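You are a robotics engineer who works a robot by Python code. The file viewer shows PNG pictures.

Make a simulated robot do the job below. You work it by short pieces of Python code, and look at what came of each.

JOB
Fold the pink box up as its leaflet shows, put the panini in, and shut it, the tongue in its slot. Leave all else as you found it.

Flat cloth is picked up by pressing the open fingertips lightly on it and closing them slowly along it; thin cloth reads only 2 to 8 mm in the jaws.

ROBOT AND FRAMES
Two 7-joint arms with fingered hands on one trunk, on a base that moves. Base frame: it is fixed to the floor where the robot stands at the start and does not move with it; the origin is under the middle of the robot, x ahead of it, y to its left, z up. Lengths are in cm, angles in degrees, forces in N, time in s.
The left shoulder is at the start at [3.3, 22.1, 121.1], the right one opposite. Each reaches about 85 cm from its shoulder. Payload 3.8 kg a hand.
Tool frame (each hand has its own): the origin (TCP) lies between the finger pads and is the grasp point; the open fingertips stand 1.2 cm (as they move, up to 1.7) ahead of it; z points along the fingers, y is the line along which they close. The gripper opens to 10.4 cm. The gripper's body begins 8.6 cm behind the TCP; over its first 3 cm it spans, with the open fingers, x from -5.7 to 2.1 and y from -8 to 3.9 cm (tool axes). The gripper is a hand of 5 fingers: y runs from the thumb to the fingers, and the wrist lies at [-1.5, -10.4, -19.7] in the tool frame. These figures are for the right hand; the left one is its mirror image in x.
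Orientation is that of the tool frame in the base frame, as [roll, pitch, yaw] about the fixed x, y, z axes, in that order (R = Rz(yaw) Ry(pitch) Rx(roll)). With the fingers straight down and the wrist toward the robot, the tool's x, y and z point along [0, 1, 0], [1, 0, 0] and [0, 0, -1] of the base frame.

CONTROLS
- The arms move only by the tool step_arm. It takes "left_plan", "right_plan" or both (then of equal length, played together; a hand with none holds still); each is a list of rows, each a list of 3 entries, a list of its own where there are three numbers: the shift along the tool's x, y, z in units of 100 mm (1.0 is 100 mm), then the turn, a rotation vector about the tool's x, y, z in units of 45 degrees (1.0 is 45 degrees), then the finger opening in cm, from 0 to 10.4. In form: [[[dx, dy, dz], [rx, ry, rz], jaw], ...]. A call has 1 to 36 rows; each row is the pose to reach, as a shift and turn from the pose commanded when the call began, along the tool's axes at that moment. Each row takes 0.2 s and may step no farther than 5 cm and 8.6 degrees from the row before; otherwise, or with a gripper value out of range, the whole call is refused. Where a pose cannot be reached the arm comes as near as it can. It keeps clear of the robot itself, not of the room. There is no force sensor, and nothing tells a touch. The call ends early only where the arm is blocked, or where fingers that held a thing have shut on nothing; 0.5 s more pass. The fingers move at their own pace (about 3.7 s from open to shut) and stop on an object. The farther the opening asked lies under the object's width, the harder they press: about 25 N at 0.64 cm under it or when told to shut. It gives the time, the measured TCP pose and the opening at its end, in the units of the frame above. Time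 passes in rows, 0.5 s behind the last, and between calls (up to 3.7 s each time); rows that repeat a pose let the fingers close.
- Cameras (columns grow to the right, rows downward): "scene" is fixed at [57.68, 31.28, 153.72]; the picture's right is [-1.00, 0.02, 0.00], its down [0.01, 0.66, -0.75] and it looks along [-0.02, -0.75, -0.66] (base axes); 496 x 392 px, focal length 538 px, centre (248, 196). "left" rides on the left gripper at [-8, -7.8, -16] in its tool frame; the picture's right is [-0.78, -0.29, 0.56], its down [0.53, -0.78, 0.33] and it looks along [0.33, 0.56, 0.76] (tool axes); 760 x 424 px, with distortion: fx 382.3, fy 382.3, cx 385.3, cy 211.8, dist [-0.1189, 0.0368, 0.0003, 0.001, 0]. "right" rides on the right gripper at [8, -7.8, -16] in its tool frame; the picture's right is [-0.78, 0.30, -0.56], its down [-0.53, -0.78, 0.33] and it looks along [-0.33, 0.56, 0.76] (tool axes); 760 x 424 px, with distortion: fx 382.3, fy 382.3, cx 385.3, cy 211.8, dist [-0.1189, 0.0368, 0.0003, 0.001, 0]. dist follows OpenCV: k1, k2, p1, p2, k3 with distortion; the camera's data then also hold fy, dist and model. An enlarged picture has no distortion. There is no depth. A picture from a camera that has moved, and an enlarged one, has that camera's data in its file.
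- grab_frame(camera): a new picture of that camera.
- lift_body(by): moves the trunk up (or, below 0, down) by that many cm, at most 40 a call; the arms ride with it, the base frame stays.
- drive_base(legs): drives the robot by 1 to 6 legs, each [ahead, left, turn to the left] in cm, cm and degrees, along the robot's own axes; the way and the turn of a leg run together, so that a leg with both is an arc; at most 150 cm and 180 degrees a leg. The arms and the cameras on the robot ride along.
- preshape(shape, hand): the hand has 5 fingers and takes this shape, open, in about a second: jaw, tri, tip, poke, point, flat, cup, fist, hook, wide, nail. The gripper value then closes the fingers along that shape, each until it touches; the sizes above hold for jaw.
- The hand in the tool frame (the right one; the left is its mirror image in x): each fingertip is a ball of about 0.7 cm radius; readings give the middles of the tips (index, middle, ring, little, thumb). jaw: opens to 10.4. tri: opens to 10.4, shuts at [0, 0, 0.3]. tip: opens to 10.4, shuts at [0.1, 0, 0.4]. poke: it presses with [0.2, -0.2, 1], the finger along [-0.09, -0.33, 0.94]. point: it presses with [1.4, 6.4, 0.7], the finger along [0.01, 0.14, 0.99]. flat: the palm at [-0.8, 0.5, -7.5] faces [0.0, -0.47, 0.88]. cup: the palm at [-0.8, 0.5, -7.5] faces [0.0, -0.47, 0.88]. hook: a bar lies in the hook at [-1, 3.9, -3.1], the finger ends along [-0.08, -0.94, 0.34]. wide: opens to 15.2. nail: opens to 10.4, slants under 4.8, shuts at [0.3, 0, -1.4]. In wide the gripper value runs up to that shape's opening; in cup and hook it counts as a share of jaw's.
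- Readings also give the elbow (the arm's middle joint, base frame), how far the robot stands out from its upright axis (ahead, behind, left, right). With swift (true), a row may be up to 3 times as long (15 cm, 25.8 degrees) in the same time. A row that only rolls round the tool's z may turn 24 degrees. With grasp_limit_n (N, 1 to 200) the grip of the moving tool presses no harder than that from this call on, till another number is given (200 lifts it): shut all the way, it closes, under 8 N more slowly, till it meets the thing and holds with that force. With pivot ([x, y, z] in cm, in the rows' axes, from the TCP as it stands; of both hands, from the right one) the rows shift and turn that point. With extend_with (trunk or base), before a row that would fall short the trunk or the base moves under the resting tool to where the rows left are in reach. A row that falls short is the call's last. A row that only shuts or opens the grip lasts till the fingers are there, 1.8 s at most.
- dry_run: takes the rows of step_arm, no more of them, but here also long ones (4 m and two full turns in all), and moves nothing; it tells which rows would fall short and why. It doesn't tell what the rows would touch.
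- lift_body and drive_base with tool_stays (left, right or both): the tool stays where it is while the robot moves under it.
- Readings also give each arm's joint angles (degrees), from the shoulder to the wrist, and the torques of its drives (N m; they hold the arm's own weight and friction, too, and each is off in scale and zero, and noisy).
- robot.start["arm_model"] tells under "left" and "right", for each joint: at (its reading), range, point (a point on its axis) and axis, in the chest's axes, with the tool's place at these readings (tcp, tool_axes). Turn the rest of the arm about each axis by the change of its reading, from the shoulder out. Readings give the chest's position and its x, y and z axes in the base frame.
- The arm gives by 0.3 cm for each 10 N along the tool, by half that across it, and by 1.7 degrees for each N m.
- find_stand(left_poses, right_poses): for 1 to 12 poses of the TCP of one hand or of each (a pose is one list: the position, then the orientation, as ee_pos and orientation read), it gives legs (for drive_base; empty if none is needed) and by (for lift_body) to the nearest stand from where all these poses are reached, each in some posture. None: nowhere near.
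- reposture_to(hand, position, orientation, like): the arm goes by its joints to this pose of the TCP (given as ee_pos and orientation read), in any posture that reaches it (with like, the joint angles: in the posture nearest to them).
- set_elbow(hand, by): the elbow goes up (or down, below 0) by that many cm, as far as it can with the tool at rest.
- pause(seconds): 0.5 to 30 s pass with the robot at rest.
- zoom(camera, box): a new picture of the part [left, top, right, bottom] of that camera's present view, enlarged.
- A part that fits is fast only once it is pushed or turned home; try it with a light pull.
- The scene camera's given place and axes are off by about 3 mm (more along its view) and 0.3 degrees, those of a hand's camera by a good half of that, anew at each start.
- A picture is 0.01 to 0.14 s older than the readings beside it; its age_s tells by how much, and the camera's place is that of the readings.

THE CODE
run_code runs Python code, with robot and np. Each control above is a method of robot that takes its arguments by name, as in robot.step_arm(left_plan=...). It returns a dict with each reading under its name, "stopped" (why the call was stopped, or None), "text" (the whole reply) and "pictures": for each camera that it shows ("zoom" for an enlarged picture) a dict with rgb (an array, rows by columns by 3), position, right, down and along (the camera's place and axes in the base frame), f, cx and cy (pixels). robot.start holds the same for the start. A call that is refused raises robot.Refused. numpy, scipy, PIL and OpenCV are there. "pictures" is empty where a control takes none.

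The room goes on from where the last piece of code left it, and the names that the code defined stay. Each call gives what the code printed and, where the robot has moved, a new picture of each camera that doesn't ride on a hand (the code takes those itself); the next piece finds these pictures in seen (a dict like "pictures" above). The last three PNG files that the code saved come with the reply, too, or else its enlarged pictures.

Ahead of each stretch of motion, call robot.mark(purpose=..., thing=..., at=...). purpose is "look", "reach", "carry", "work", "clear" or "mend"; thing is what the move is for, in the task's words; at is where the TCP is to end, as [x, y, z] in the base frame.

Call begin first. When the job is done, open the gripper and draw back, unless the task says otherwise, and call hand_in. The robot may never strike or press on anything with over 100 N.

Request:
begin()

```text
The code runs in /workdir/runs/start0.
t: 0.0
left_ee_pos: [49.69, -0.01, 97.09]
left_orientation: [-179.8, 0.0, 90.1]
left_gripper_width: 10.36
left_shape: jaw
left_fingertips: [[-0.66, 5.76, 0.3], [1.11, 5.93, 0.39], [2.82, 5.96, -0.05], [4.35, 5.67, -1.9], [-0.03, -5.92, 0.2]]
left_joint angles: [44.1, 9.5, -44.5, 107.1, 8.8, -102.2, 46.5]
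left_joint torques: [12.81, -2.38, 3.84, 5.05, -0.33, 0.6, -0.1]
left_elbow: [23.55, 24.73, 100.01]
right_ee_pos: [32.49, -39.31, 99.98]
right_orientation: [-180.0, 0.1, 90.0]
right_gripper_width: 10.36
right_shape: jaw
right_fingertips: [[0.55, 5.8, 0.31], [-1.09, 6.02, 0.42], [-2.71, 5.91, 0.03], [-4.35, 5.8, -1.89], [-0.03, -5.83, 0.24]]
right_joint angles: [20.7, 144.2, -47.2, 140.9, 79.8, -6.5, 44.0]
right_joint torques: [2.74, 8.09, 4.45, -3.39, -0.12, 0.61, -0.02]
right_elbow: [-1.13, -41.04, 143.19]
trunk travel left (down, up): [-28.5, 17.1]
robot x, y, heading: [-0.1, -0.05, -0.2]
stands out: [57.3, 31.6, 31.6, 47.7]
chest position: [-0.69, -0.02, 121.37]
chest axes: [[0.9969, 0.0, -0.0788], [0.0, 1.0, 0.0001], [0.0788, -0.0001, 0.9969]]
at 0 s; pictures: scene
```

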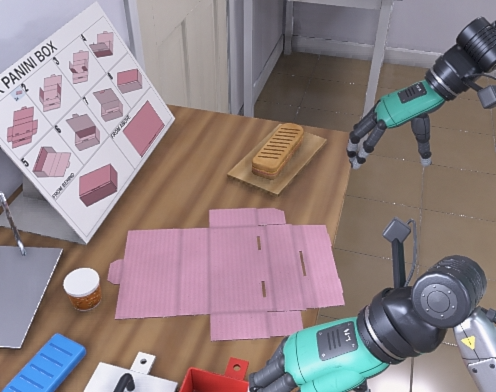

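```python
from PIL import Image
import json
def save(p,name):
    Image.fromarray(p['rgb'].astype(np.uint8)).save(name)
print({k:(v if k!='pictures' else list(v.keys())) for k,v in robot.start.items()})
r=robot.zoom(camera='scene',box=[0,0,190,250]); save(r['pictures']['zoom'],'z1.png'); print(r['text'])
r=robot.zoom(camera='scene',box=[95,190,360,355]); save(r['pictures']['zoom'],'z2.png'); print({k:v for k,v in r['pictures']['zoom'].items() if k!='rgb'}, r['pictures']['zoom']['rgb'].shape)
```

```text
{'stopped': None, 'text': 't: 0.0\nleft_ee_pos: [49.69, -0.01, 97.09]\nleft_orientation: [-179.8, 0.0, 90.1]\nleft_gripper_width: 10.36\nleft_shape: jaw\nleft_fingertips: [[-0.66, 5.76, 0.3], [1.11, 5.93, 0.39], [2.82, 5.96, -0.05], [4.35, 5.67, -1.9], [-0.03, -5.92, 0.2]]\nleft_joint angles: [44.1, 9.5, -44.5, 107.1, 8.8, -102.2, 46.5]\nleft_joint torques: [12.81, -2.38, 3.84, 5.05, -0.33, 0.6, -0.1]\nleft_elbow: [23.55, 24.73, 100.01]\nright_ee_pos: [32.49, -39.31, 99.98]\nright_orientation: [-180.0, 0.1, 90.0]\nright_gripper_width: 10.36\nright_shape: jaw\nright_fingertips: [[0.55, 5.8, 0.31], [-1.09, 6.02, 0.42], [-2.71, 5.91, 0.03], [-4.35, 5.8, -1.89], [-0.03, -5.83, 0.24]]\nright_joint angles: [20.7, 144.2, -47.2, 140.9, 79.8, -6.5, 44.0]\nright_joint torques: [2.74, 8.09, 4.45, -3.39, -0.12, 0.61, -0.02]\nright_elbow: [-1.13, -41.04, 143.19]\ntrunk travel left (down, up): [-28.5, 17.1]\nrobot x, y, heading: [-0.1, -0.05, -0.2]\nstands out: [57.3, 31.6, 31.6, 47.7]\nchest position: [-0.69, -0.02, 121.37]\nchest axes: [[0.9969, 0.0, -0.0788], [0.0, 1.0, 0.0001], [0.0788, -0.0001, 0.9969]]', 't': 0.0, 'left_ee_pos': [49.69, -0.01, 97.09], 'left_orientation': [-179.8, 0.0, 90.1], 'left_gripper_width': 10.36, 'left_shape': 'jaw', 'left_fingertips': [[-0.66, 5.76, 0.3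], [1.11, 5.93, 0.39], [2.82, 5.96, -0.05], [4.35, 5.67, -1.9], [-0.03, -5.92, 0.2]], 'left_joint angles': [44.1, 9.5, -44.5, 107.1, 8.8, -102.2, 46.5], 'left_joint torques': [12.81, -2.38, 3.84, 5.05, -0.33, 0.6, -0.1], 'left_elbow': [23.55, 24.73, 100.01], 'right_ee_pos': [32.49, -39.31, 99.98], 'right_orientation': [-180.0, 0.1, 90.0], 'right_gripper_width': 10.36, 'right_shape': 'jaw', 'right_fingertips': [[0.55, 5.8, 0.31], [-1.09, 6.02, 0.42], [-2.71, 5.91, 0.03], [-4.35, 5.8, -1.89], [-0.03, -5.83, 0.24]], 'right_joint angles': [20.7, 144.2, -47.2, 140.9, 79.8, -6.5, 44.0], 'right_joint torques': [2.74, 8.09, 4.45, -3.39, -0.12, 0.61, -0.02], 'right_elbow': [-1.13, -41.04, 143.19], 'trunk travel left (down, up)': [-28.5, 17.1], 'robot x, y, heading': [-0.1, -0.05, -0.2], 'stands out': [57.3, 31.6, 31.6, 47.7], 'chest position': [-0.69, -0.02, 121.37], 'chest axes': [[0.9969, 0.0, -0.0788], [0.0, 1.0, 0.0001], [0.0788, -0.0001, 0.9969]], 'pictures': ['scene', 'right', 'left'], 'arm_model': {'left': {'at': [44.06, 9.51, -44.5, 107.15, 8.76, -102.2, 46.54], 'range': [[-66.0, 170.0], [-23.0, 147.0], [-147.0, 147.0], [2.0, 144.0], [-164.0, 164.0], [-115.0, 115.0], [-172.0, 172.0]], 'point': [[3.98, 15.22, 0.02], [3.98, 22.12, 0.02], [9.99, 23.57, -6.19], [25.76, 24.9, -19.45], [32.04, 17.32, -14.76], [40.17, 1.5, -1.3], [43.82, 1.51, -5.42]], 'axis': [[0.0, -1.0, 0.0001], [0.7185, 0.0001, 0.6955], [-0.6859, -0.1652, 0.7087], [-0.4217, -0.7035, -0.5721], [-0.3644, 0.7092, -0.6035], [-0.5433, -0.6882, -0.4808], [-0.6623, -0.0007, 0.7492]], 'slides': [False, False, False, False, False, False, False], 'tcp': [52.13, 0.02, -20.15], 'tool_axes': [[-0.0008, 1.0, 0.0001], [0.997, 0.0008, 0.078], [0.078, 0.0002, -0.997]]}, 'right': {'at': [20.72, 144.23, -47.16, 140.85, 79.78,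 -6.47, 43.97], 'range': [[-66.0, 170.0], [-23.0, 147.0], [-147.0, 147.0], [2.0, 144.0], [-164.0, 164.0], [-115.0, 115.0], [-172.0, 172.0]], 'point': [[3.98, -15.2, 0.03], [3.98, -22.1, 0.03], [1.46, -27.22, 6.68], [-2.08, -40.93, 21.71], [6.75, -42.57, 15.52], [22.81, -40.84, 0.14], [26.45, -40.84, -3.97]], 'axis': [[0.0, -1.0, 0.0001], [-0.9353, 0.0, -0.3539], [-0.2871, -0.5845, 0.7589], [0.5452, 0.5517, 0.6312], [0.7199, 0.0777, -0.6897], [0.5194, -0.7194, 0.4611], [0.6634, -0.0006, -0.7482]], 'slides': [False, False, False, False, False, False, False], 'tcp': [34.79, -39.35, -18.69], 'tool_axes': [[0.0001, 1.0, -0.0006], [0.9968, -0.0001, 0.0796], [0.0796, -0.0006, -0.9968]]}}}
1.57 times; it has an f, cx and cy of its own
{'position': array([ 57.68,  31.28, 153.72]), 'right': array([-0.9998,  0.0216,  0.    ]), 'down': array([ 0.0142,  0.6557, -0.7549]), 'along': array([-0.0163, -0.7547, -0.6559]), 'f': 1007.0, 'cx': 286.4, 'cy': 52.8, 'age_s': 0.036} (392, 496, 3)
at 0 s; pictures: z1.png, z2.png
```

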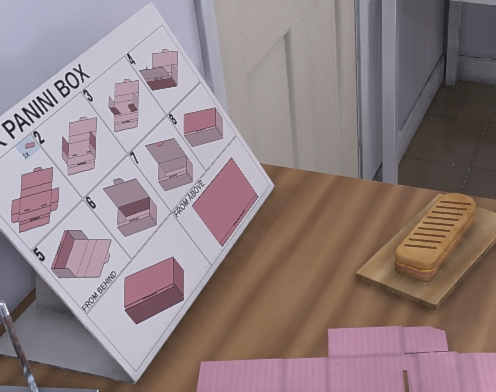

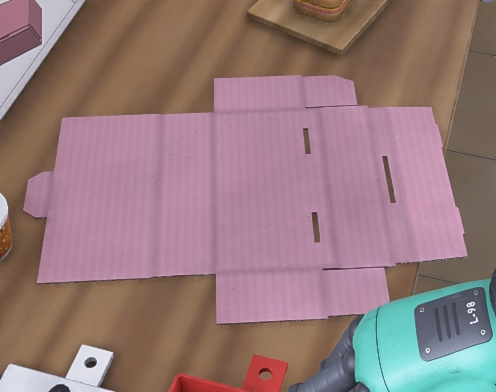

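```python
def zoom(cam,box):
    return robot.zoom(camera=cam,box=[float(b) for b in box])['pictures']['zoom']
def zc(cam,cx,cy,w):
    h=w*(392/496 if cam=='scene' else 424/760)
    W,H=(496,392) if cam=='scene' else (760,424)
    l=min(max(cx-w/2,0),W-w); t=min(max(cy-h/2,0),H-h)
    return zoom(cam,[l,t,l+w,t+h])
def tile(ps,n):
    ims=[p['rgb'] if isinstance(p,dict) else p for p in ps]
    while len(ims)%n: ims.append(np.zeros_like(ims[0]))
    return np.vstack([np.hstack(ims[i:i+n]) for i in range(0,len(ims),n)]).astype(np.uint8)
cs=[(22,122),(51,92),(79,66),(103,44),(52,162),(84,131),(108,104),(129,80),(97,184),(143,128)]
ps=[zc('scene',x,y,76) for x,y in cs]
Image.fromarray(tile(ps[:4],2)).save('a.png')
Image.fromarray(tile(ps[4:8],2)).save('b.png')
Image.fromarray(tile(ps[8:],2)).save('c.png')
```

```text
at 0 s; pictures: a.png, b.png, c.png
```

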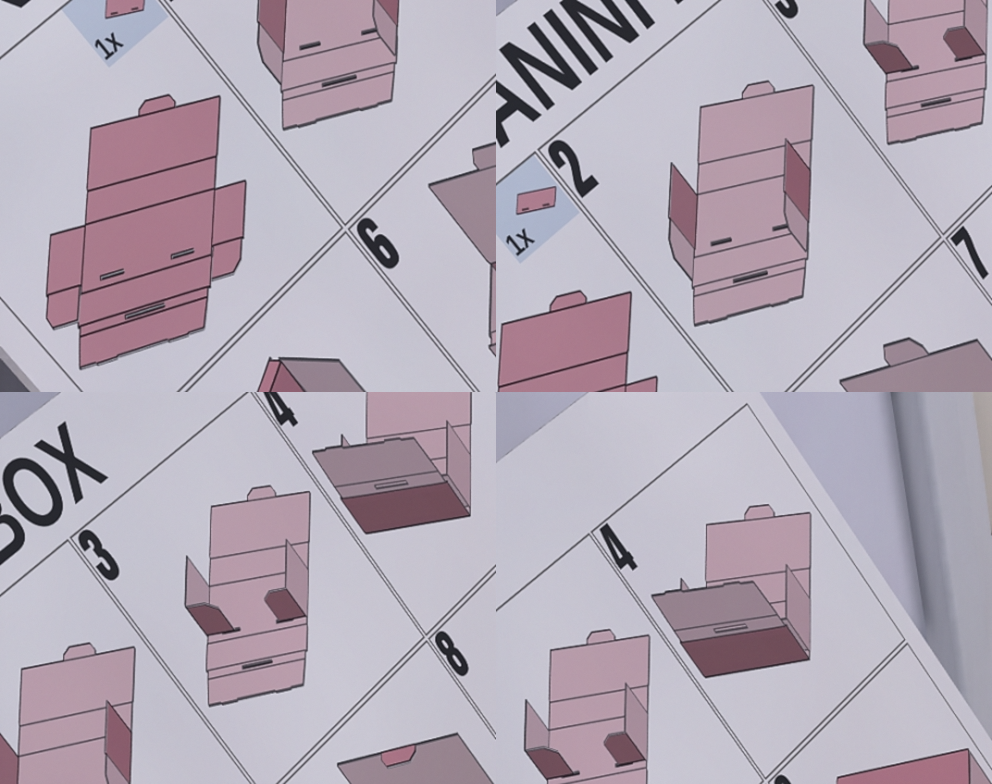

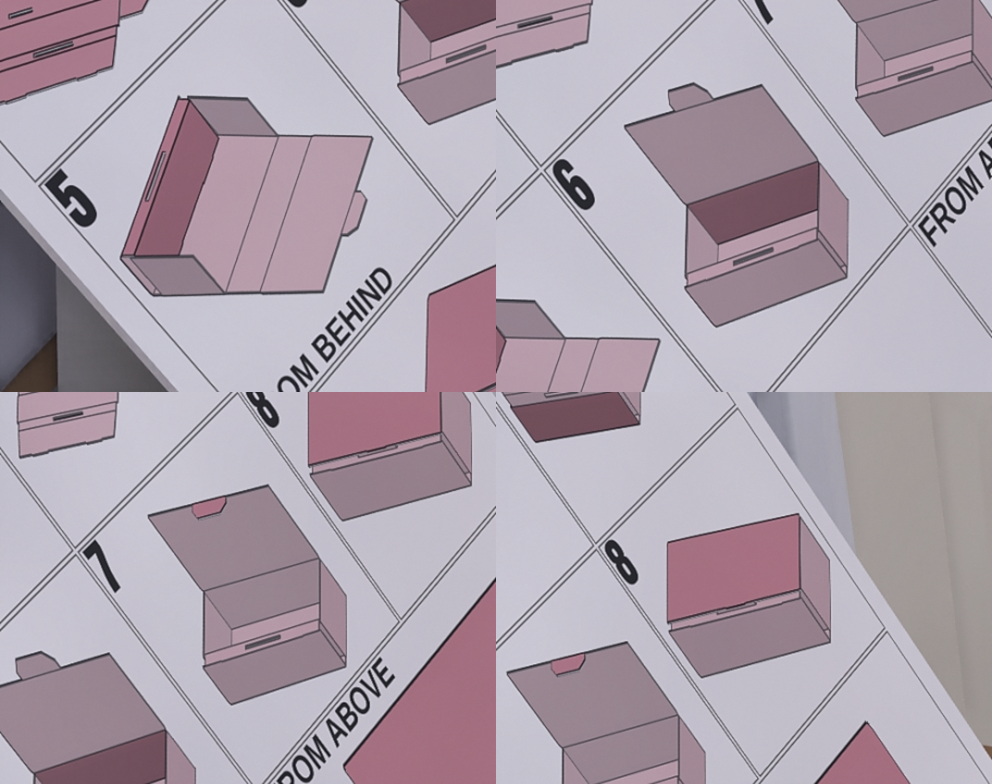

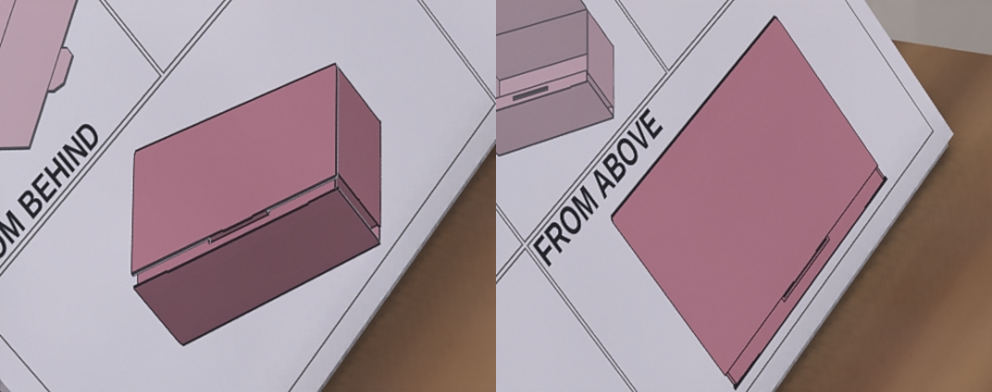

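```python
L0=robot.grab_frame(camera='left')['pictures']['left']; R0=robot.grab_frame(camera='right')['pictures']['right']
save(L0,'l.png'); save(R0,'r.png')
for p in (L0,R0): print({k:v for k,v in p.items() if k!='rgb'})
```

```text
{'position': array([ 42.15,  -8.02, 113.06]), 'right': array([-0.2975, -0.7757, -0.5566]), 'down': array([-0.7775,  0.5352, -0.3303]), 'along': array([ 0.5541,  0.3345, -0.7623]), 'f': 382.3, 'cx': 385.3, 'cy': 211.8, 'fy': 382.3, 'dist': array([-0.1189,  0.0368,  0.0003,  0.001 ,  0.    ]), 'model': 'radial', 'age_s': 0.033}
{'position': array([ 24.84, -31.29, 115.85]), 'right': array([ 0.2948, -0.7762,  0.5573]), 'down': array([-0.7771, -0.5342, -0.3329]), 'along': array([ 0.556 , -0.3349, -0.7606]), 'f': 382.3, 'cx': 385.3, 'cy': 211.8, 'fy': 382.3, 'dist': array([-0.1189,  0.0368,  0.0003,  0.001 ,  0.    ]), 'model': 'radial', 'age_s': 0.028}
at 0 s; pictures: l.png, r.png
```

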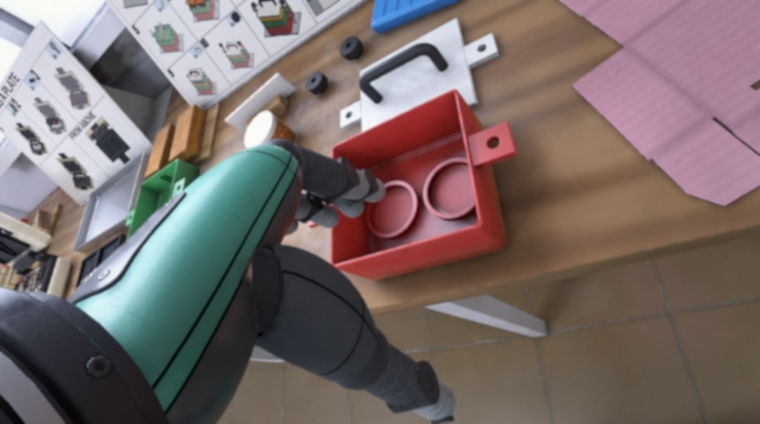

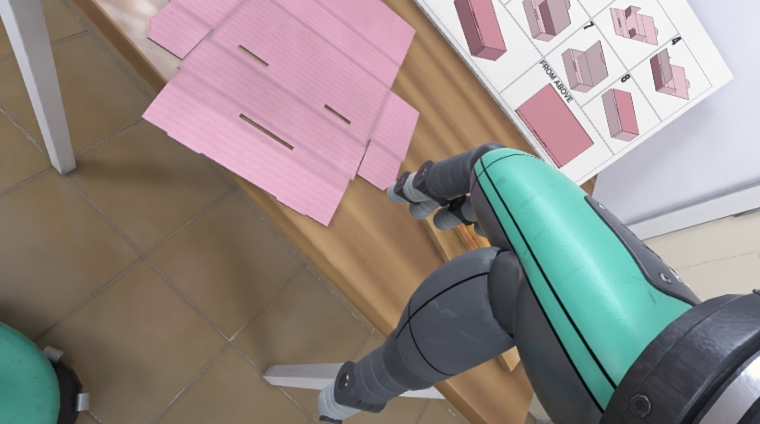

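```python
import cv2
from PIL import ImageDraw
def ray(p,u,v):
    if p.get('dist') is not None:
        K=np.array([[p['f'],0,p['cx']],[0,p.get('fy',p['f']),p['cy']],[0,0,1]])
        x,y=cv2.undistortPoints(np.array([[[u,v]]],float),K,np.array(p['dist'],float))[0,0]
    else:
        x,y=(u-p['cx'])/p['f'],(v-p['cy'])/p['f']
    d=x*np.array(p['right'])+y*np.array(p['down'])+np.array(p['along'])
    return np.array(p['position'],float),d/np.linalg.norm(d)
def onz(p,u,v,z):
    o,d=ray(p,u,v); return o+d*(z-o[2])/d[2]
def proj(p,X):
    X=np.atleast_2d(np.array(X,float))-p['position']
    x=X@p['right'];y=X@p['down'];z=X@p['along']
    x=x/z;y=y/z
    if p.get('dist') is not None:
        k1,k2,p1,p2,k3=p['dist']; r2=x*x+y*y; s=1+k1*r2+k2*r2*r2+k3*r2**3
        x,y=x*s+2*p1*x*y+p2*(r2+2*x*x), y*s+p1*(r2+2*y*y)+2*p2*x*y
    return np.stack([p['f']*x+p['cx'],p.get('fy',p['f'])*y+p['cy']],1)
def tri(*obs):
    A=np.zeros((3,3));b=np.zeros(3);rs=[]
    for p,u,v in obs:
        o,d=ray(p,u,v);M=np.eye(3)-np.outer(d,d);A+=M;b+=M@o;rs.append((o,M))
    X=np.linalg.solve(A,b)
    return X,[float(np.linalg.norm(M@(X-o))) for o,M in rs]
def ortho(p,z,x0,x1,y0,y1,s=20):
    # image: up = +x, left=+y
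    xs=x1-(np.arange(int((x1-x0)*s))+.5)/s; ys=y1-(np.arange(int((y1-y0)*s))+.5)/s
    X,Y=np.meshgrid(xs,ys,indexing='ij')
    uv=proj(p,np.stack([X.ravel(),Y.ravel(),np.full(X.size,z)],1)).reshape(X.shape+(2,)).astype(np.float32)
    return cv2.remap(p['rgb'].astype(np.uint8),uv[...,0]-.5,uv[...,1]-.5,cv2.INTER_CUBIC)
np.set_printoptions(precision=2,suppress=True,linewidth=150)
S=[zc('scene',x,y,125) for x,y in [(160,245),(283,245),(160,305),(283,305)]]
Image.fromarray(tile(S,2)).save('a.png')
RZ=[zc('right',x,y,250) for x,y in [(230,70),(350,70),(230,170),(350,170)]]
Image.fromarray(tile(RZ,2)).save('b.png')
LZ=zc('left',660,105,380); save(LZ,'c.png')
```

```text
at 0 s; pictures: a.png, b.png, c.png
```

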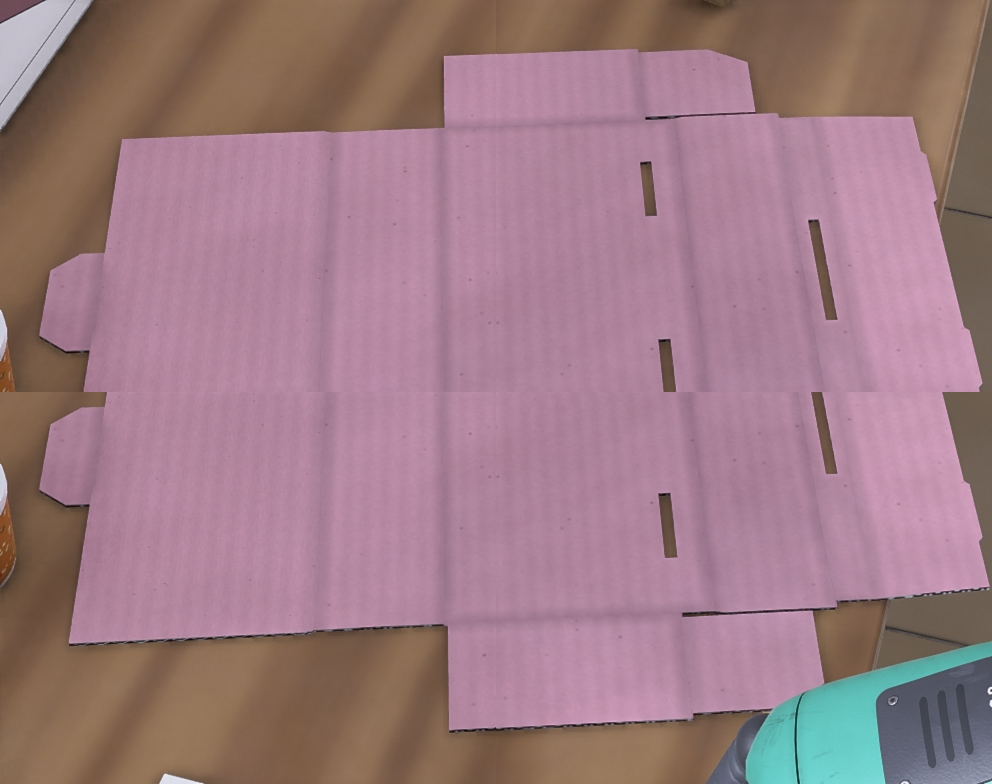

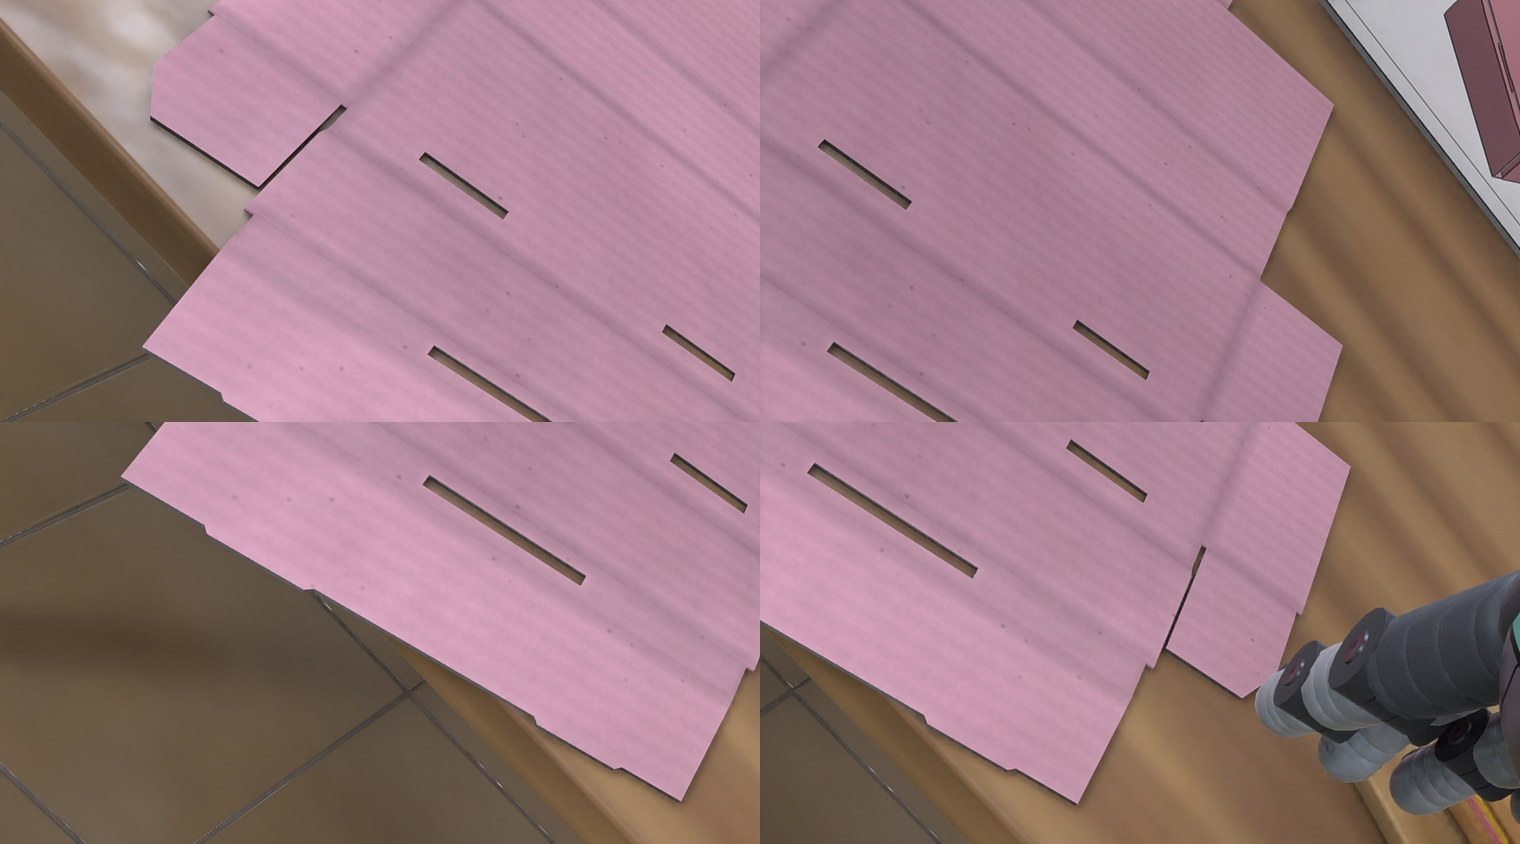

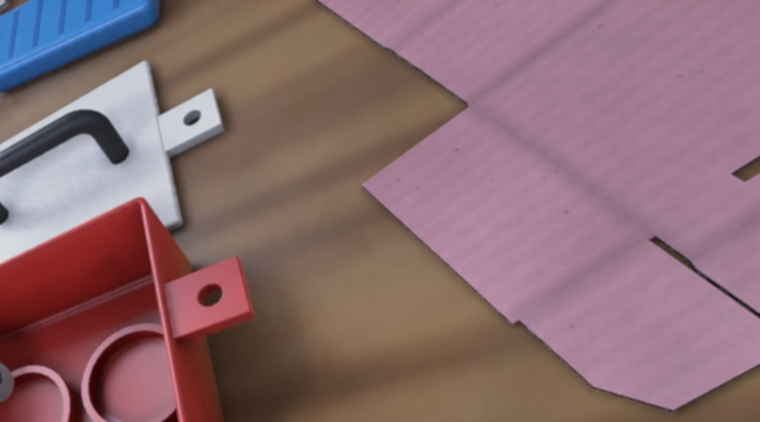

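```python
print(RZ[0]['rgb'].shape)
def T(ps,n,u,v):
    h,w=ps[0]['rgb'].shape[:2]; i=int(v//h)*n+int(u//w); return (ps[i],u%w,v%h)
pts={
'innerR':[T(S,2,913,117),T(RZ,2,1078,803)],
'innerL':[T(S,2,989,586),T(RZ,2,143,346)],
'sideR_back':[T(S,2,444,57),T(RZ,2,1342,346)],
'sideR_base':[T(S,2,444,128),T(RZ,2,1260,279)],
'lidR':[T(S,2,122,139),T(RZ,2,1334,104)],
'sideL_back':[T(S,2,449,730),(LZ,362,185)],
'sideL_base':[T(S,2,448,624),(LZ,468,104)],
'sideL_front':[T(S,2,693,717),(LZ,515,323),T(RZ,2,208,11)],
'sideR_front':[T(S,2,638,49),T(RZ,2,1301,614)],
'earR_tip':[T(S,2,755,111),T(RZ,2,1167,647)],
'slitL':[T(S,2,683,614),(LZ,652,237),T(RZ,2,344,106)],
}
for k,o in pts.items(): print(k,*tri(*o))
```

```text
(422, 760, 3)
innerR [ 42.   -39.68  84.91] [0.2011926089784441, 0.20119260897845015]
innerL [ 41.32 -21.5   84.89] [0.13426086771995427, 0.13426086771995552]
sideR_back [ 63.44 -44.24  84.97] [0.20131919416511262, 0.20131919416509914]
sideR_base [ 63.29 -39.33  85.03] [0.20610040031069168, 0.20610040031069418]
lidR [ 77.96 -38.84  85.09] [0.18046466908749237, 0.18046466908748474]
sideL_back [ 62.29 -15.24  84.96] [0.10777422873216443, 0.10777422873216827]
sideL_base [ 62.47 -19.99  85.15] [0.14737389386540528, 0.14737389386539765]
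sideL_front [ 53.41 -15.67  84.92] [0.12997881784488244, 0.06577289715416319, 0.09572014625873015]
sideR_front [ 54.54 -44.55  85.01] [0.18956287109855166, 0.1895628710985515]
earR_tip [ 49.27 -40.15  84.99] [0.18510467523030172, 0.18510467523029953]
slitL [ 53.59 -20.41  84.99] [0.171894457964146, 0.06732240841816221, 0.11391385554941338]
at 0 s; pictures: none, as the robot has not moved
```

```python
def grid(im,x0,x1,y0,y1,s,step=5):
    im=Image.fromarray(im); d=ImageDraw.Draw(im)
    for x in np.arange(np.ceil(x0/step)*step,x1,step):
        d.line([(0,(x1-x)*s),(im.width,(x1-x)*s)],fill=(0,255,255),width=1); d.text((2,(x1-x)*s),f'{x:g}',fill=(255,255,0))
    for y in np.arange(np.ceil(y0/step)*step,y1,step):
        d.line([((y1-y)*s,0),((y1-y)*s,im.height)],fill=(0,255,255),width=1); d.text(((y1-y)*s+2,2),f'{y:g}',fill=(255,255,0))
    return im
S0=robot.grab_frame(camera='scene')['pictures']['scene']
b=(35,100,-80,5)
grid(ortho(S0,84.9,*b,s=14),*b,14).save('a.png')
b=(38,83,-48,-12)
o=np.zeros_like(ortho(S[0],85,*b,s=28))
for p in S:
    t=ortho(p,85,*b,s=28); m=cv2.erode((t.sum(2)>0).astype(np.uint8),np.ones((9,9)))>0; o[m]=t[m]
grid(o,*b,28).save('b.png')
o=ortho(R0,85,*b,s=28)
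for p in RZ:
    t=ortho(p,85,*b,s=28); m=cv2.erode((t.sum(2)>0).astype(np.uint8),np.ones((9,9)))>0; o[m]=t[m]
grid(o,*b,28).save('c.png')
```

```text
at 0 s; pictures: a.png, b.png, c.png
```

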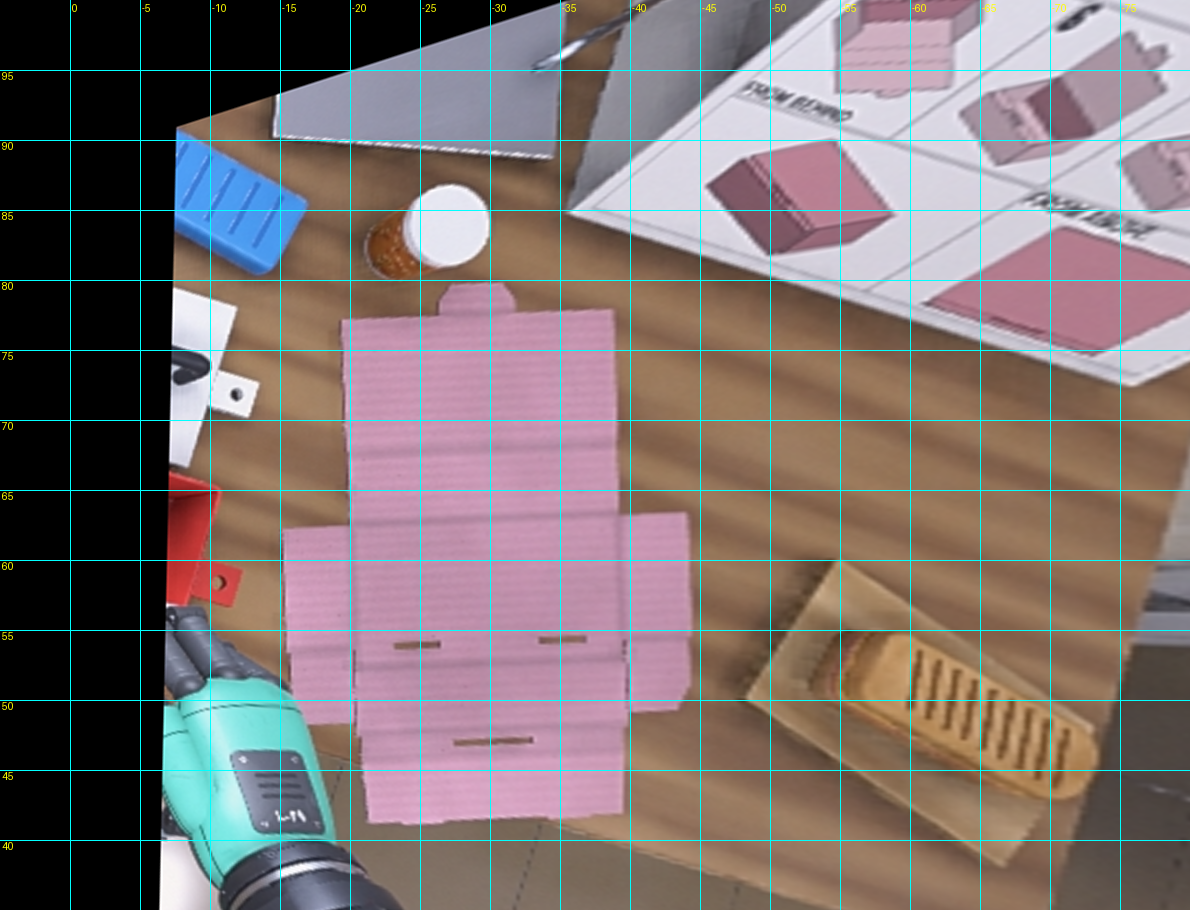

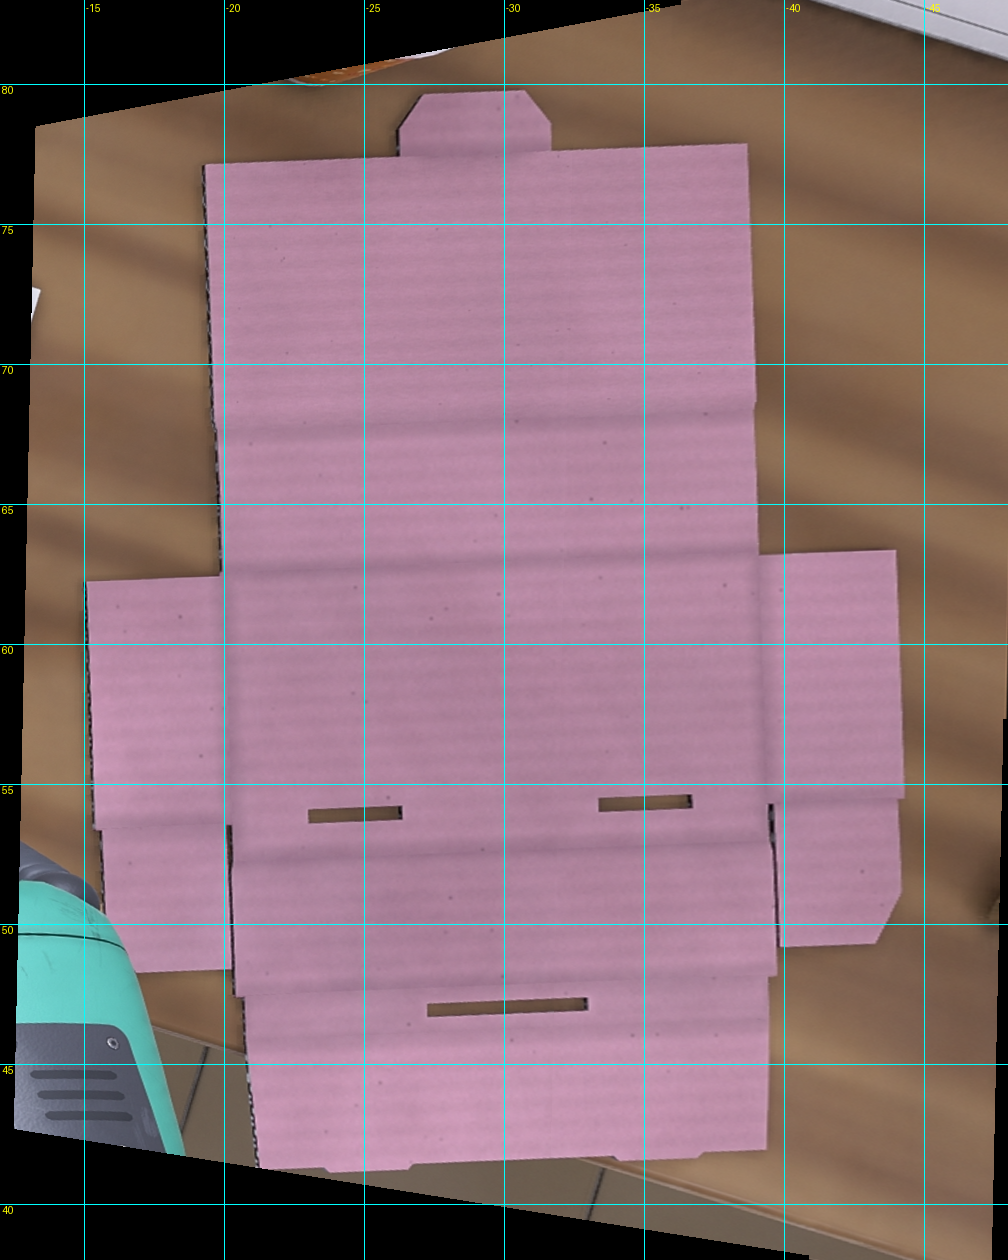

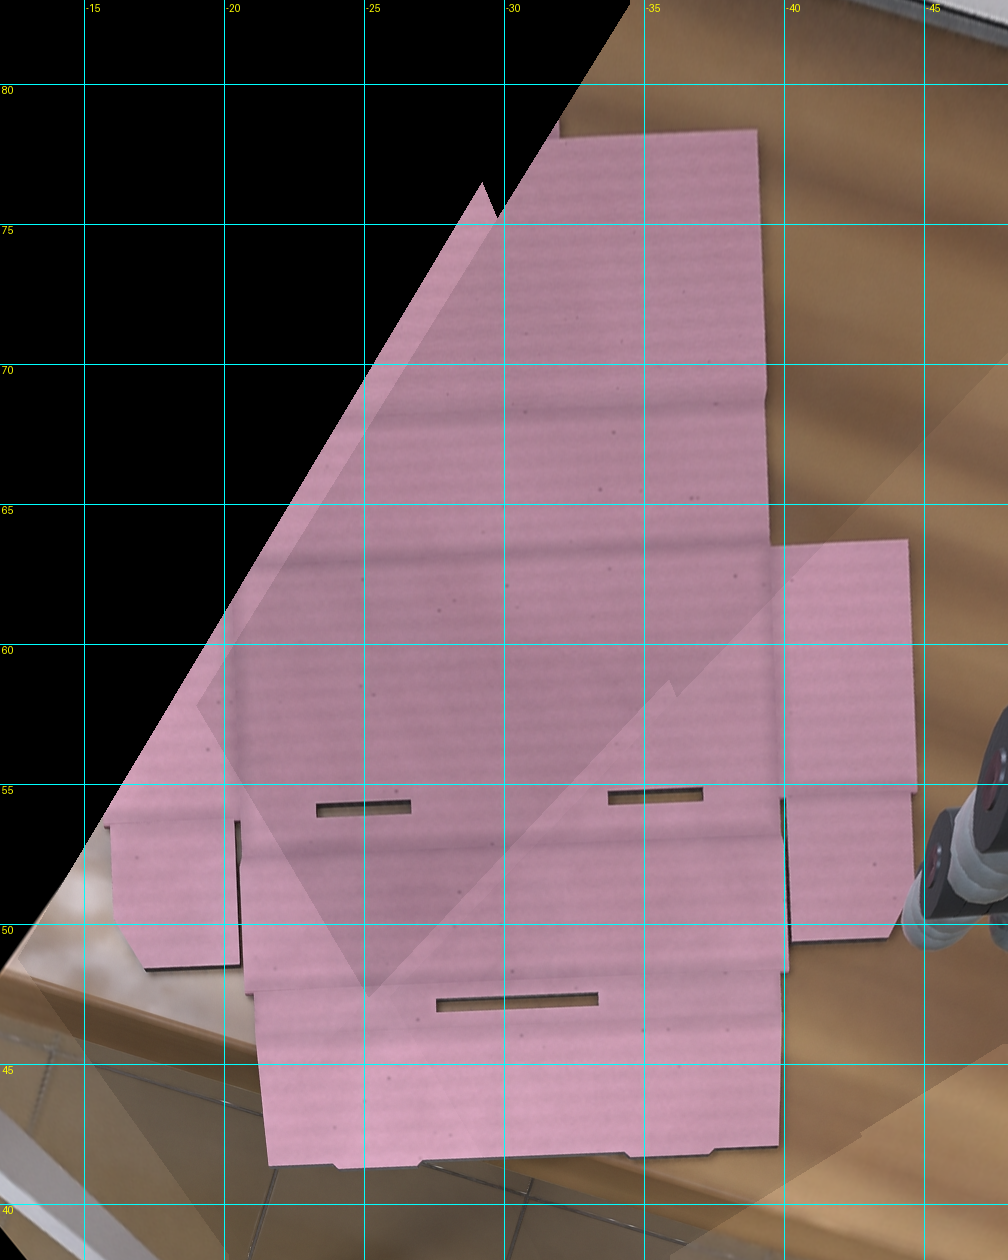

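```python
E=[zc('scene',x,y,60) for x,y in [(222,332),(122,275),(362,150),(425,150)]]
Image.fromarray(tile(E,2)).save('a.png')
E2=[zc('right',x,y,120) for x,y in [(170,50),(400,190),(345,395),(490,370)]]
Image.fromarray(tile(E2,2)).save('b.png')
E3=[zc('scene',277,160,120),zc('scene',400,125,150),zc('scene',85,290,90),zc('scene',200,360,140)]
Image.fromarray(tile(E3,2)).save('c.png')
```

```text
at 0 s; pictures: a.png, b.png, c.png
```

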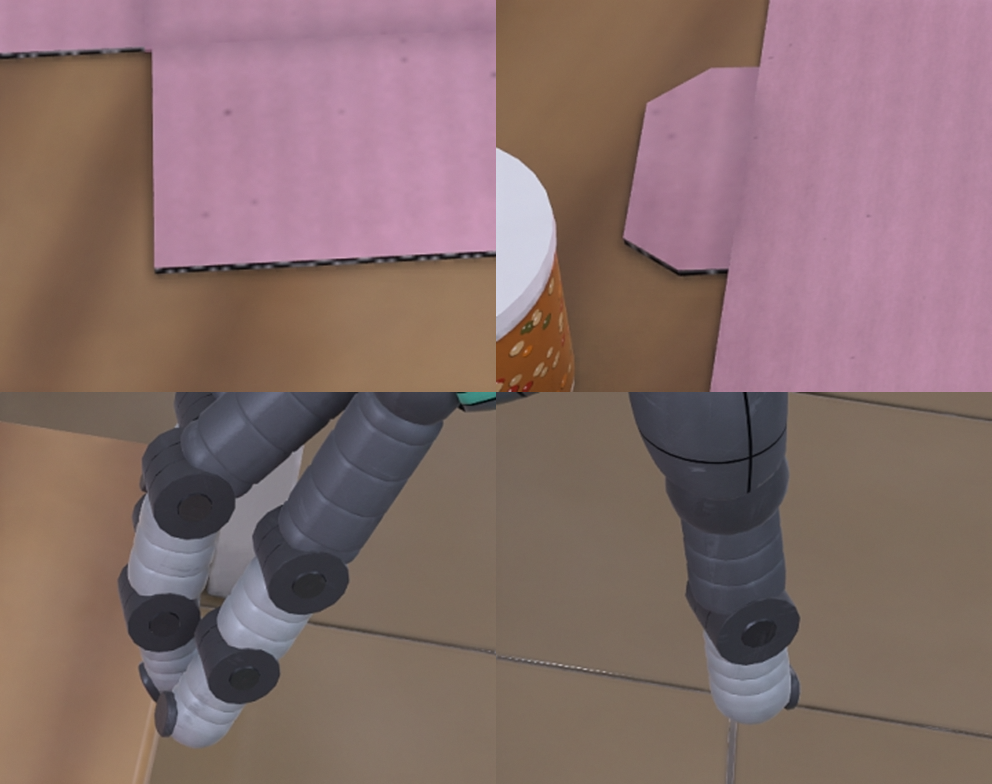

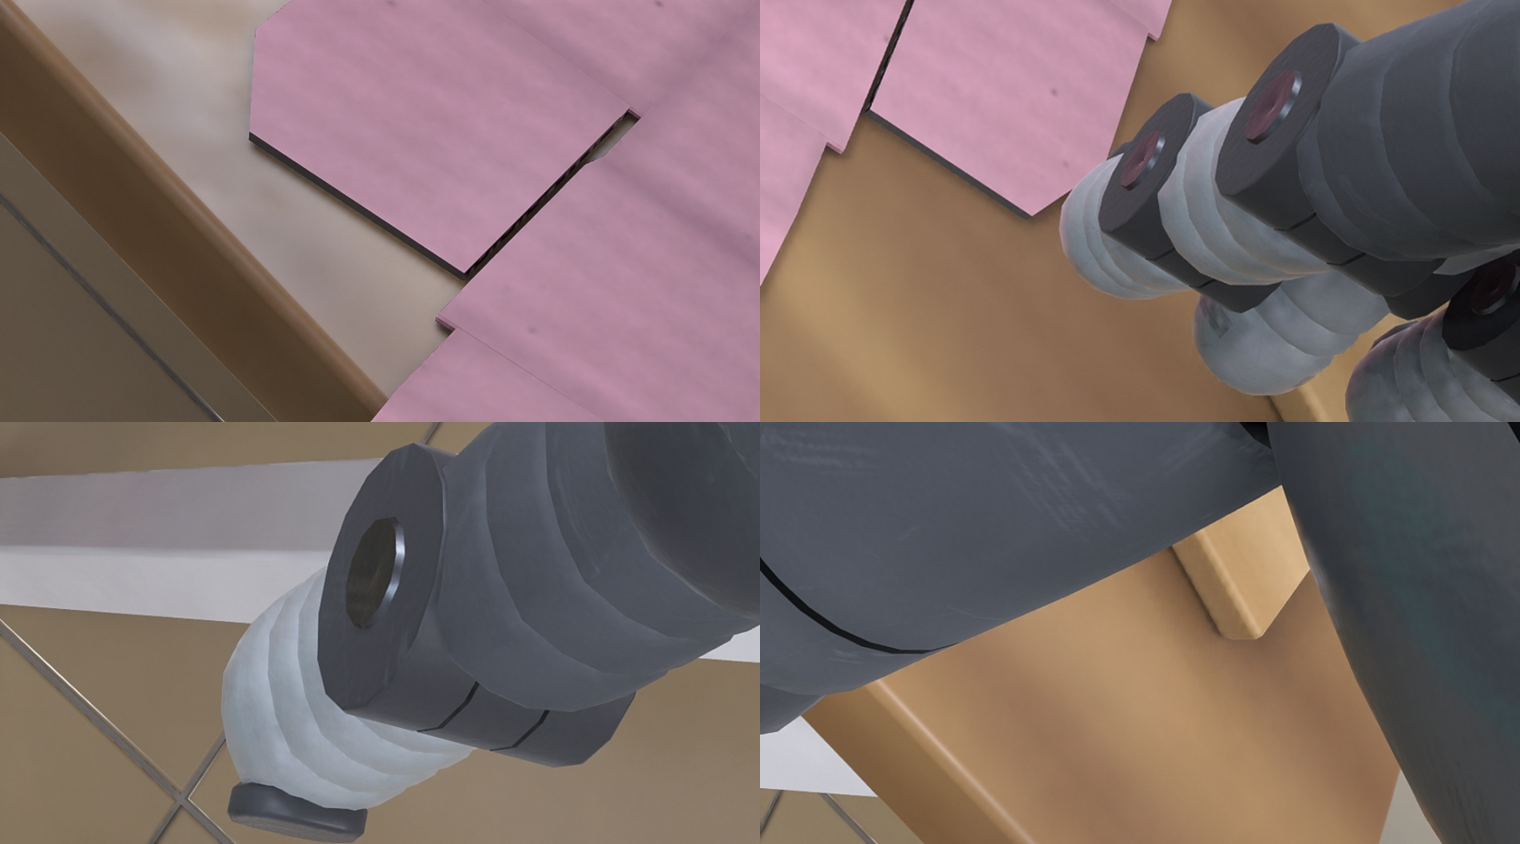

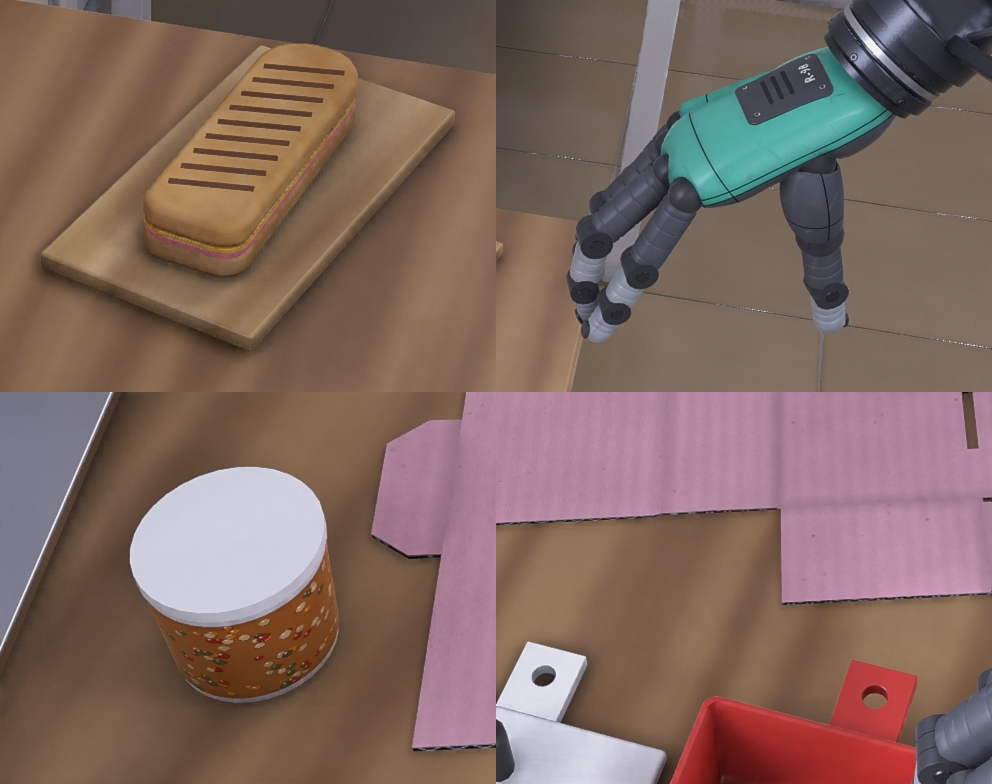

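```python
from scipy.spatial.transform import Rotation as Rot, Slerp
from scipy.optimize import least_squares
print('legs',onz(R0,65,173,0),onz(R0,268,376,0),onz(L0,543,335,0))
print('base wheel',onz(R0,85,400,10),onz(R0,50,360,20))
AM=robot.start['arm_model']
def fk(side,q,chest,cax):
    m=AM[side]; R=np.eye(3); t=np.zeros(3); P=[]
    for i in range(7):
        p=np.array(m['point'][i]); a=np.array(m['axis'][i]); a=a/np.linalg.norm(a)
        P.append(R@p+t)
        Ri=Rot.from_rotvec(a*np.radians(q[i]-m['at'][i])).as_matrix()
        t=R@(p-Ri@p)+t; R=R@Ri
    C=np.array(cax).T
    return C@(R@np.array(m['tcp'])+t)+chest, C@R@np.array(m['tool_axes']).T, np.array(P)@C.T+chest
st=robot.start
for s in ('left','right'):
    p,R,P=fk(s,st[s+'_joint angles'],np.array(st['chest position']),st['chest axes']); print(p,R,P,sep='\n')
# heights of neighbours
print('red corner',tri(T(E3,2,709,699),(LZ,141,199)))
print('red tab',tri(T(E3,2,917,677),(LZ,254,317)),tri(T(E3,2,853,661),(LZ,238,257)))
print('white tab',tri(T(E3,2,586,656),(LZ,224,124)))
print('board',[onz(*T(E3,2,u,v),85.7) for u,v in [(42,253),(250,338),(455,110),(262,46)]])
print('board corner',tri(T(E3,2,453,122),T(E2,2,1228,636)))
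```

```text
legs [60.09  9.04  0.  ] [ 37.38 -66.05   0.  ] [59.41 10.6   0.  ]
base wheel [ 16.26 -27.93  10.  ] [ 20.97 -18.91  20.  ]
[49.7  -0.   97.18]
[[-0.  1. -0.]
 [ 1.  0.  0.]
 [ 0. -0. -1.]]
[[  3.28  15.2  121.08]
 [  3.28  22.1  121.08]
 [  8.79  23.55 114.42]
 [ 23.47  24.88  99.97]
 [ 30.1   17.3  104.14]
 [ 39.28   1.48 116.92]
 [ 42.59   1.49 112.52]]
[ 32.47 -39.33  99.94]
[[ 0.  1. -0.]
 [ 1. -0.  0.]
 [ 0. -0. -1.]]
[[  3.28 -15.22 121.08]
 [  3.28 -22.12 121.08]
 [  1.29 -27.24 127.91]
 [ -1.04 -40.97 143.16]
 [  7.26 -42.6  136.28]
 [ 22.04 -40.84 119.67]
 [ 25.34 -40.84 115.28]]
red corner (array([64.49, -7.44, 90.38]), [0.07307828131710752, 0.0730782813170797])
red tab (array([56.71, -8.48, 89.79]), [0.0005470757024453457, 0.0005470757024469952]) (array([59.18, -9.18, 90.  ]), [0.10073715302457802, 0.10073715302457817])
white tab (array([ 70.18, -12.66,  85.24]), [0.09333974103229749, 0.09333974103228762])
board [array([ 60.06, -53.93,  85.7 ]), array([ 50.28, -47.35,  85.7 ]), array([ 38.23, -65.61,  85.7 ]), array([ 48.06, -71.95,  85.7 ])]
board corner (array([ 38.29, -65.87,  85.01]), [0.22797376720361237, 0.2279737672036387])
at 0 s; pictures: none, as the robot has not moved
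```

```python
def Rz(a): return Rot.from_euler('z',a,degrees=True).as_matrix()
def Rx(a): return Rot.from_euler('x',a,degrees=True).as_matrix()
def Ry(a): return Rot.from_euler('y',a,degrees=True).as_matrix()
RD=np.array([[0,1,0],[1,0,0],[0,0,-1.]])
def ORI(yaw=0,tilt=0,roll=0):
    # yaw: heading of tool y; tilt>0: fingers swing toward heading (wrist lower); roll about tool y
    return Rz(yaw)@RD@Rx(-tilt)@Ry(roll)
def ik(side,p,R,chest,cax,q0,w=0.02):
    lo,hi=np.array(AM[side]['range']).T
    def f(q):
        pp,RR,P=fk(side,q,chest,cax)
        return np.r_[pp-p,30*Rot.from_matrix(RR@R.T).as_rotvec(),w*((q-(lo+hi)/2)/((hi-lo)/2))**3*10]
    r=least_squares(f,np.clip(q0,lo+1,hi-1),bounds=(lo,hi),max_nfev=60)
    return r.x,np.linalg.norm(r.fun[:6]),np.min(np.minimum(r.x-lo,hi-r.x)),fk(side,r.x,chest,cax)[2][3]
qL=np.array(st['left_joint angles'])
keys=[('side',[58,-42,84],ORI(90)),('side2',[58,-34,88],ORI(90)),('side3',[58,-34,88],ORI(90,25)),('front',[38,-30,84],ORI(0)),('top',[50,-30,96],ORI(0)),('in',[54,-30,86],ORI(0)),('pan',[49,-60,87],ORI(-33)),('lid',[74,-38,84],ORI(90)),('tong',[79,-30,84],ORI(0)),('lidup',[62,-30,101],ORI(0))]
for bx,dz in [(6,0),(12,0),(6,10),(12,10)]:
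    print(bx,dz)
    ch=np.array([bx-.7,-30,121.4+dz])
    for n,p,R in keys:
        q,e,m,el=ik('right',np.array(p,float),R,ch,st['chest axes'],np.array([20,40,-40,100,20,-60,40.]))
        print('  ',n,q.round(0),round(e,2),round(m),el.round(0))
```

```text
6 0
   side [ 57.  36. -60.  74.  94. -69. -66.] 0.0 46 [ 30. -67. 107.]
   side2 [ 64.  29. -65.  76.  91. -68. -55.] 0.0 47 [ 33. -64. 108.]
   side3 [ 46.  27. -41.  71. 103. -70. -76.] 0.0 45 [ 29. -64. 102.]
   front [  3.  14. -52. 128. -22. -93.  49.] 0.0 16 [ 10. -57.  92.]
   top [ 84.  30. -90. 118.  43. -89.  89.] 0.01 26 [ 36. -64. 116.]
   in [ 65.  27. -84. 104.  26. -81.  80.] 0.0 34 [ 33. -63. 108.]
   pan [ 34.  71. -52. 126.  27. -81.  89.] 0.0 18 [ 17. -79. 112.]
   lid [ 77.   2. -68.  11. 104. -69. -92.] 5.09 9 [ 38. -50. 113.]
   tong [ 75. -13. -68.  11.  39. -42.  35.] 2.51 9 [ 36. -43. 113.]
   lidup [ 86.  23. -81.  93.  48. -83.  69.] 0.01 32 [ 37. -61. 118.]
12 0
   side [ 51.  45. -60.  92.  92. -65. -59.] 0.0 50 [ 32. -71. 107.]
   side2 [ 59.  38. -66.  94.  88. -65. -46.] 0.0 50 [ 36. -68. 108.]
   side3 [ 36.  35. -40.  89. 101. -65. -70.] 0.0 50 [ 30. -67. 101.]
   front [-16.  10. -52. 134. -37. -87.  42.] 0.0 10 [  7. -55.  93.]
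   top [ 92.  30. -98. 129.  46. -91. 101.] 0.01 15 [ 42. -64. 119.]
   in [ 65.  30. -89. 115.  24. -87.  87.] 0.0 28 [ 39. -64. 108.]
   pan [ 16.  79. -41. 137.  23. -81.  95.] 0.0 7 [ 19. -80. 114.]
   lid [ 75.   2. -61.  12.  96. -74. -92.] 0.41 10 [ 43. -51. 113.]
   tong [ 71.   2. -76.  44.  36. -55.  52.] 0.0 25 [ 42. -50. 110.]
   lidup [ 90.  28. -86. 107.  51. -86.  80.] 0.01 29 [ 42. -63. 119.]
6 10
   side [ 49.  26. -55.  58.  88. -66. -79.] 0.0 49 [ 30. -63. 113.]
   side2 [ 54.  22. -61.  63.  86. -64. -66.] 0.0 45 [ 32. -61. 114.]
   side3 [ 43.  18. -39.  52. 100. -70. -93.] 0.0 41 [ 29. -59. 110.]
   front [ -1.  16. -52. 114. -25. -76.  56.] 0.0 30 [  8. -58. 102.]
   top [ 65.  29. -87. 112.  25. -85.  85.] 0.0 30 [ 33. -64. 118.]
   in [ 39.  20. -67.  92.   6. -73.  67.] 0.0 42 [ 26. -59. 108.]
   pan [  5.  50. -29. 114.   7. -75.  76.] 0.0 30 [ 12. -73. 111.]
   lid [ 69.   2. -66.  11. 103. -60. -98.] 7.8 9 [ 36. -50. 119.]
   tong [ 66. -12. -63.  11.  26. -32.  41.] 5.67 9 [ 34. -43. 119.]
   lidup [ 76.  22. -84.  90.  38. -75.  72.] 0.0 40 [ 36. -60. 122.]
12 10
   side [ 41.  36. -55.  78.  86. -62. -70.] 0.0 53 [ 31. -67. 112.]
   side2 [ 48.  31. -62.  82.  82. -61. -56.] 0.0 54 [ 34. -65. 113.]
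   side3 [ 33.  29. -43.  74. 103. -62. -86.] 0.0 52 [ 30. -64. 109.]
   front [-11.  18. -54. 120. -34. -75.  58.] 0.0 24 [  9. -59. 103.]
   top [ 65.  30. -92. 122.  22. -91.  92.] 0.0 22 [ 38. -64. 118.]
   in [ 23.  19. -58. 103.  -6. -78.  61.] 0.0 37 [ 26. -59. 105.]
   pan [  3.  64. -38. 124.   7. -74.  92.] 0.0 20 [ 17. -78. 117.]
   lid [ 67.   2. -67.  11. 103. -64. -98.] 3.27 9 [ 42. -50. 119.]
   tong [ 65. -13. -66.  11.  27. -35.  44.] 0.98 9 [ 40. -43. 118.]
   lidup [ 67.  26. -78. 104.  31. -85.  74.] 0.0 30 [ 40. -62. 119.]
at 0 s; pictures: none, as the robot has not moved
```

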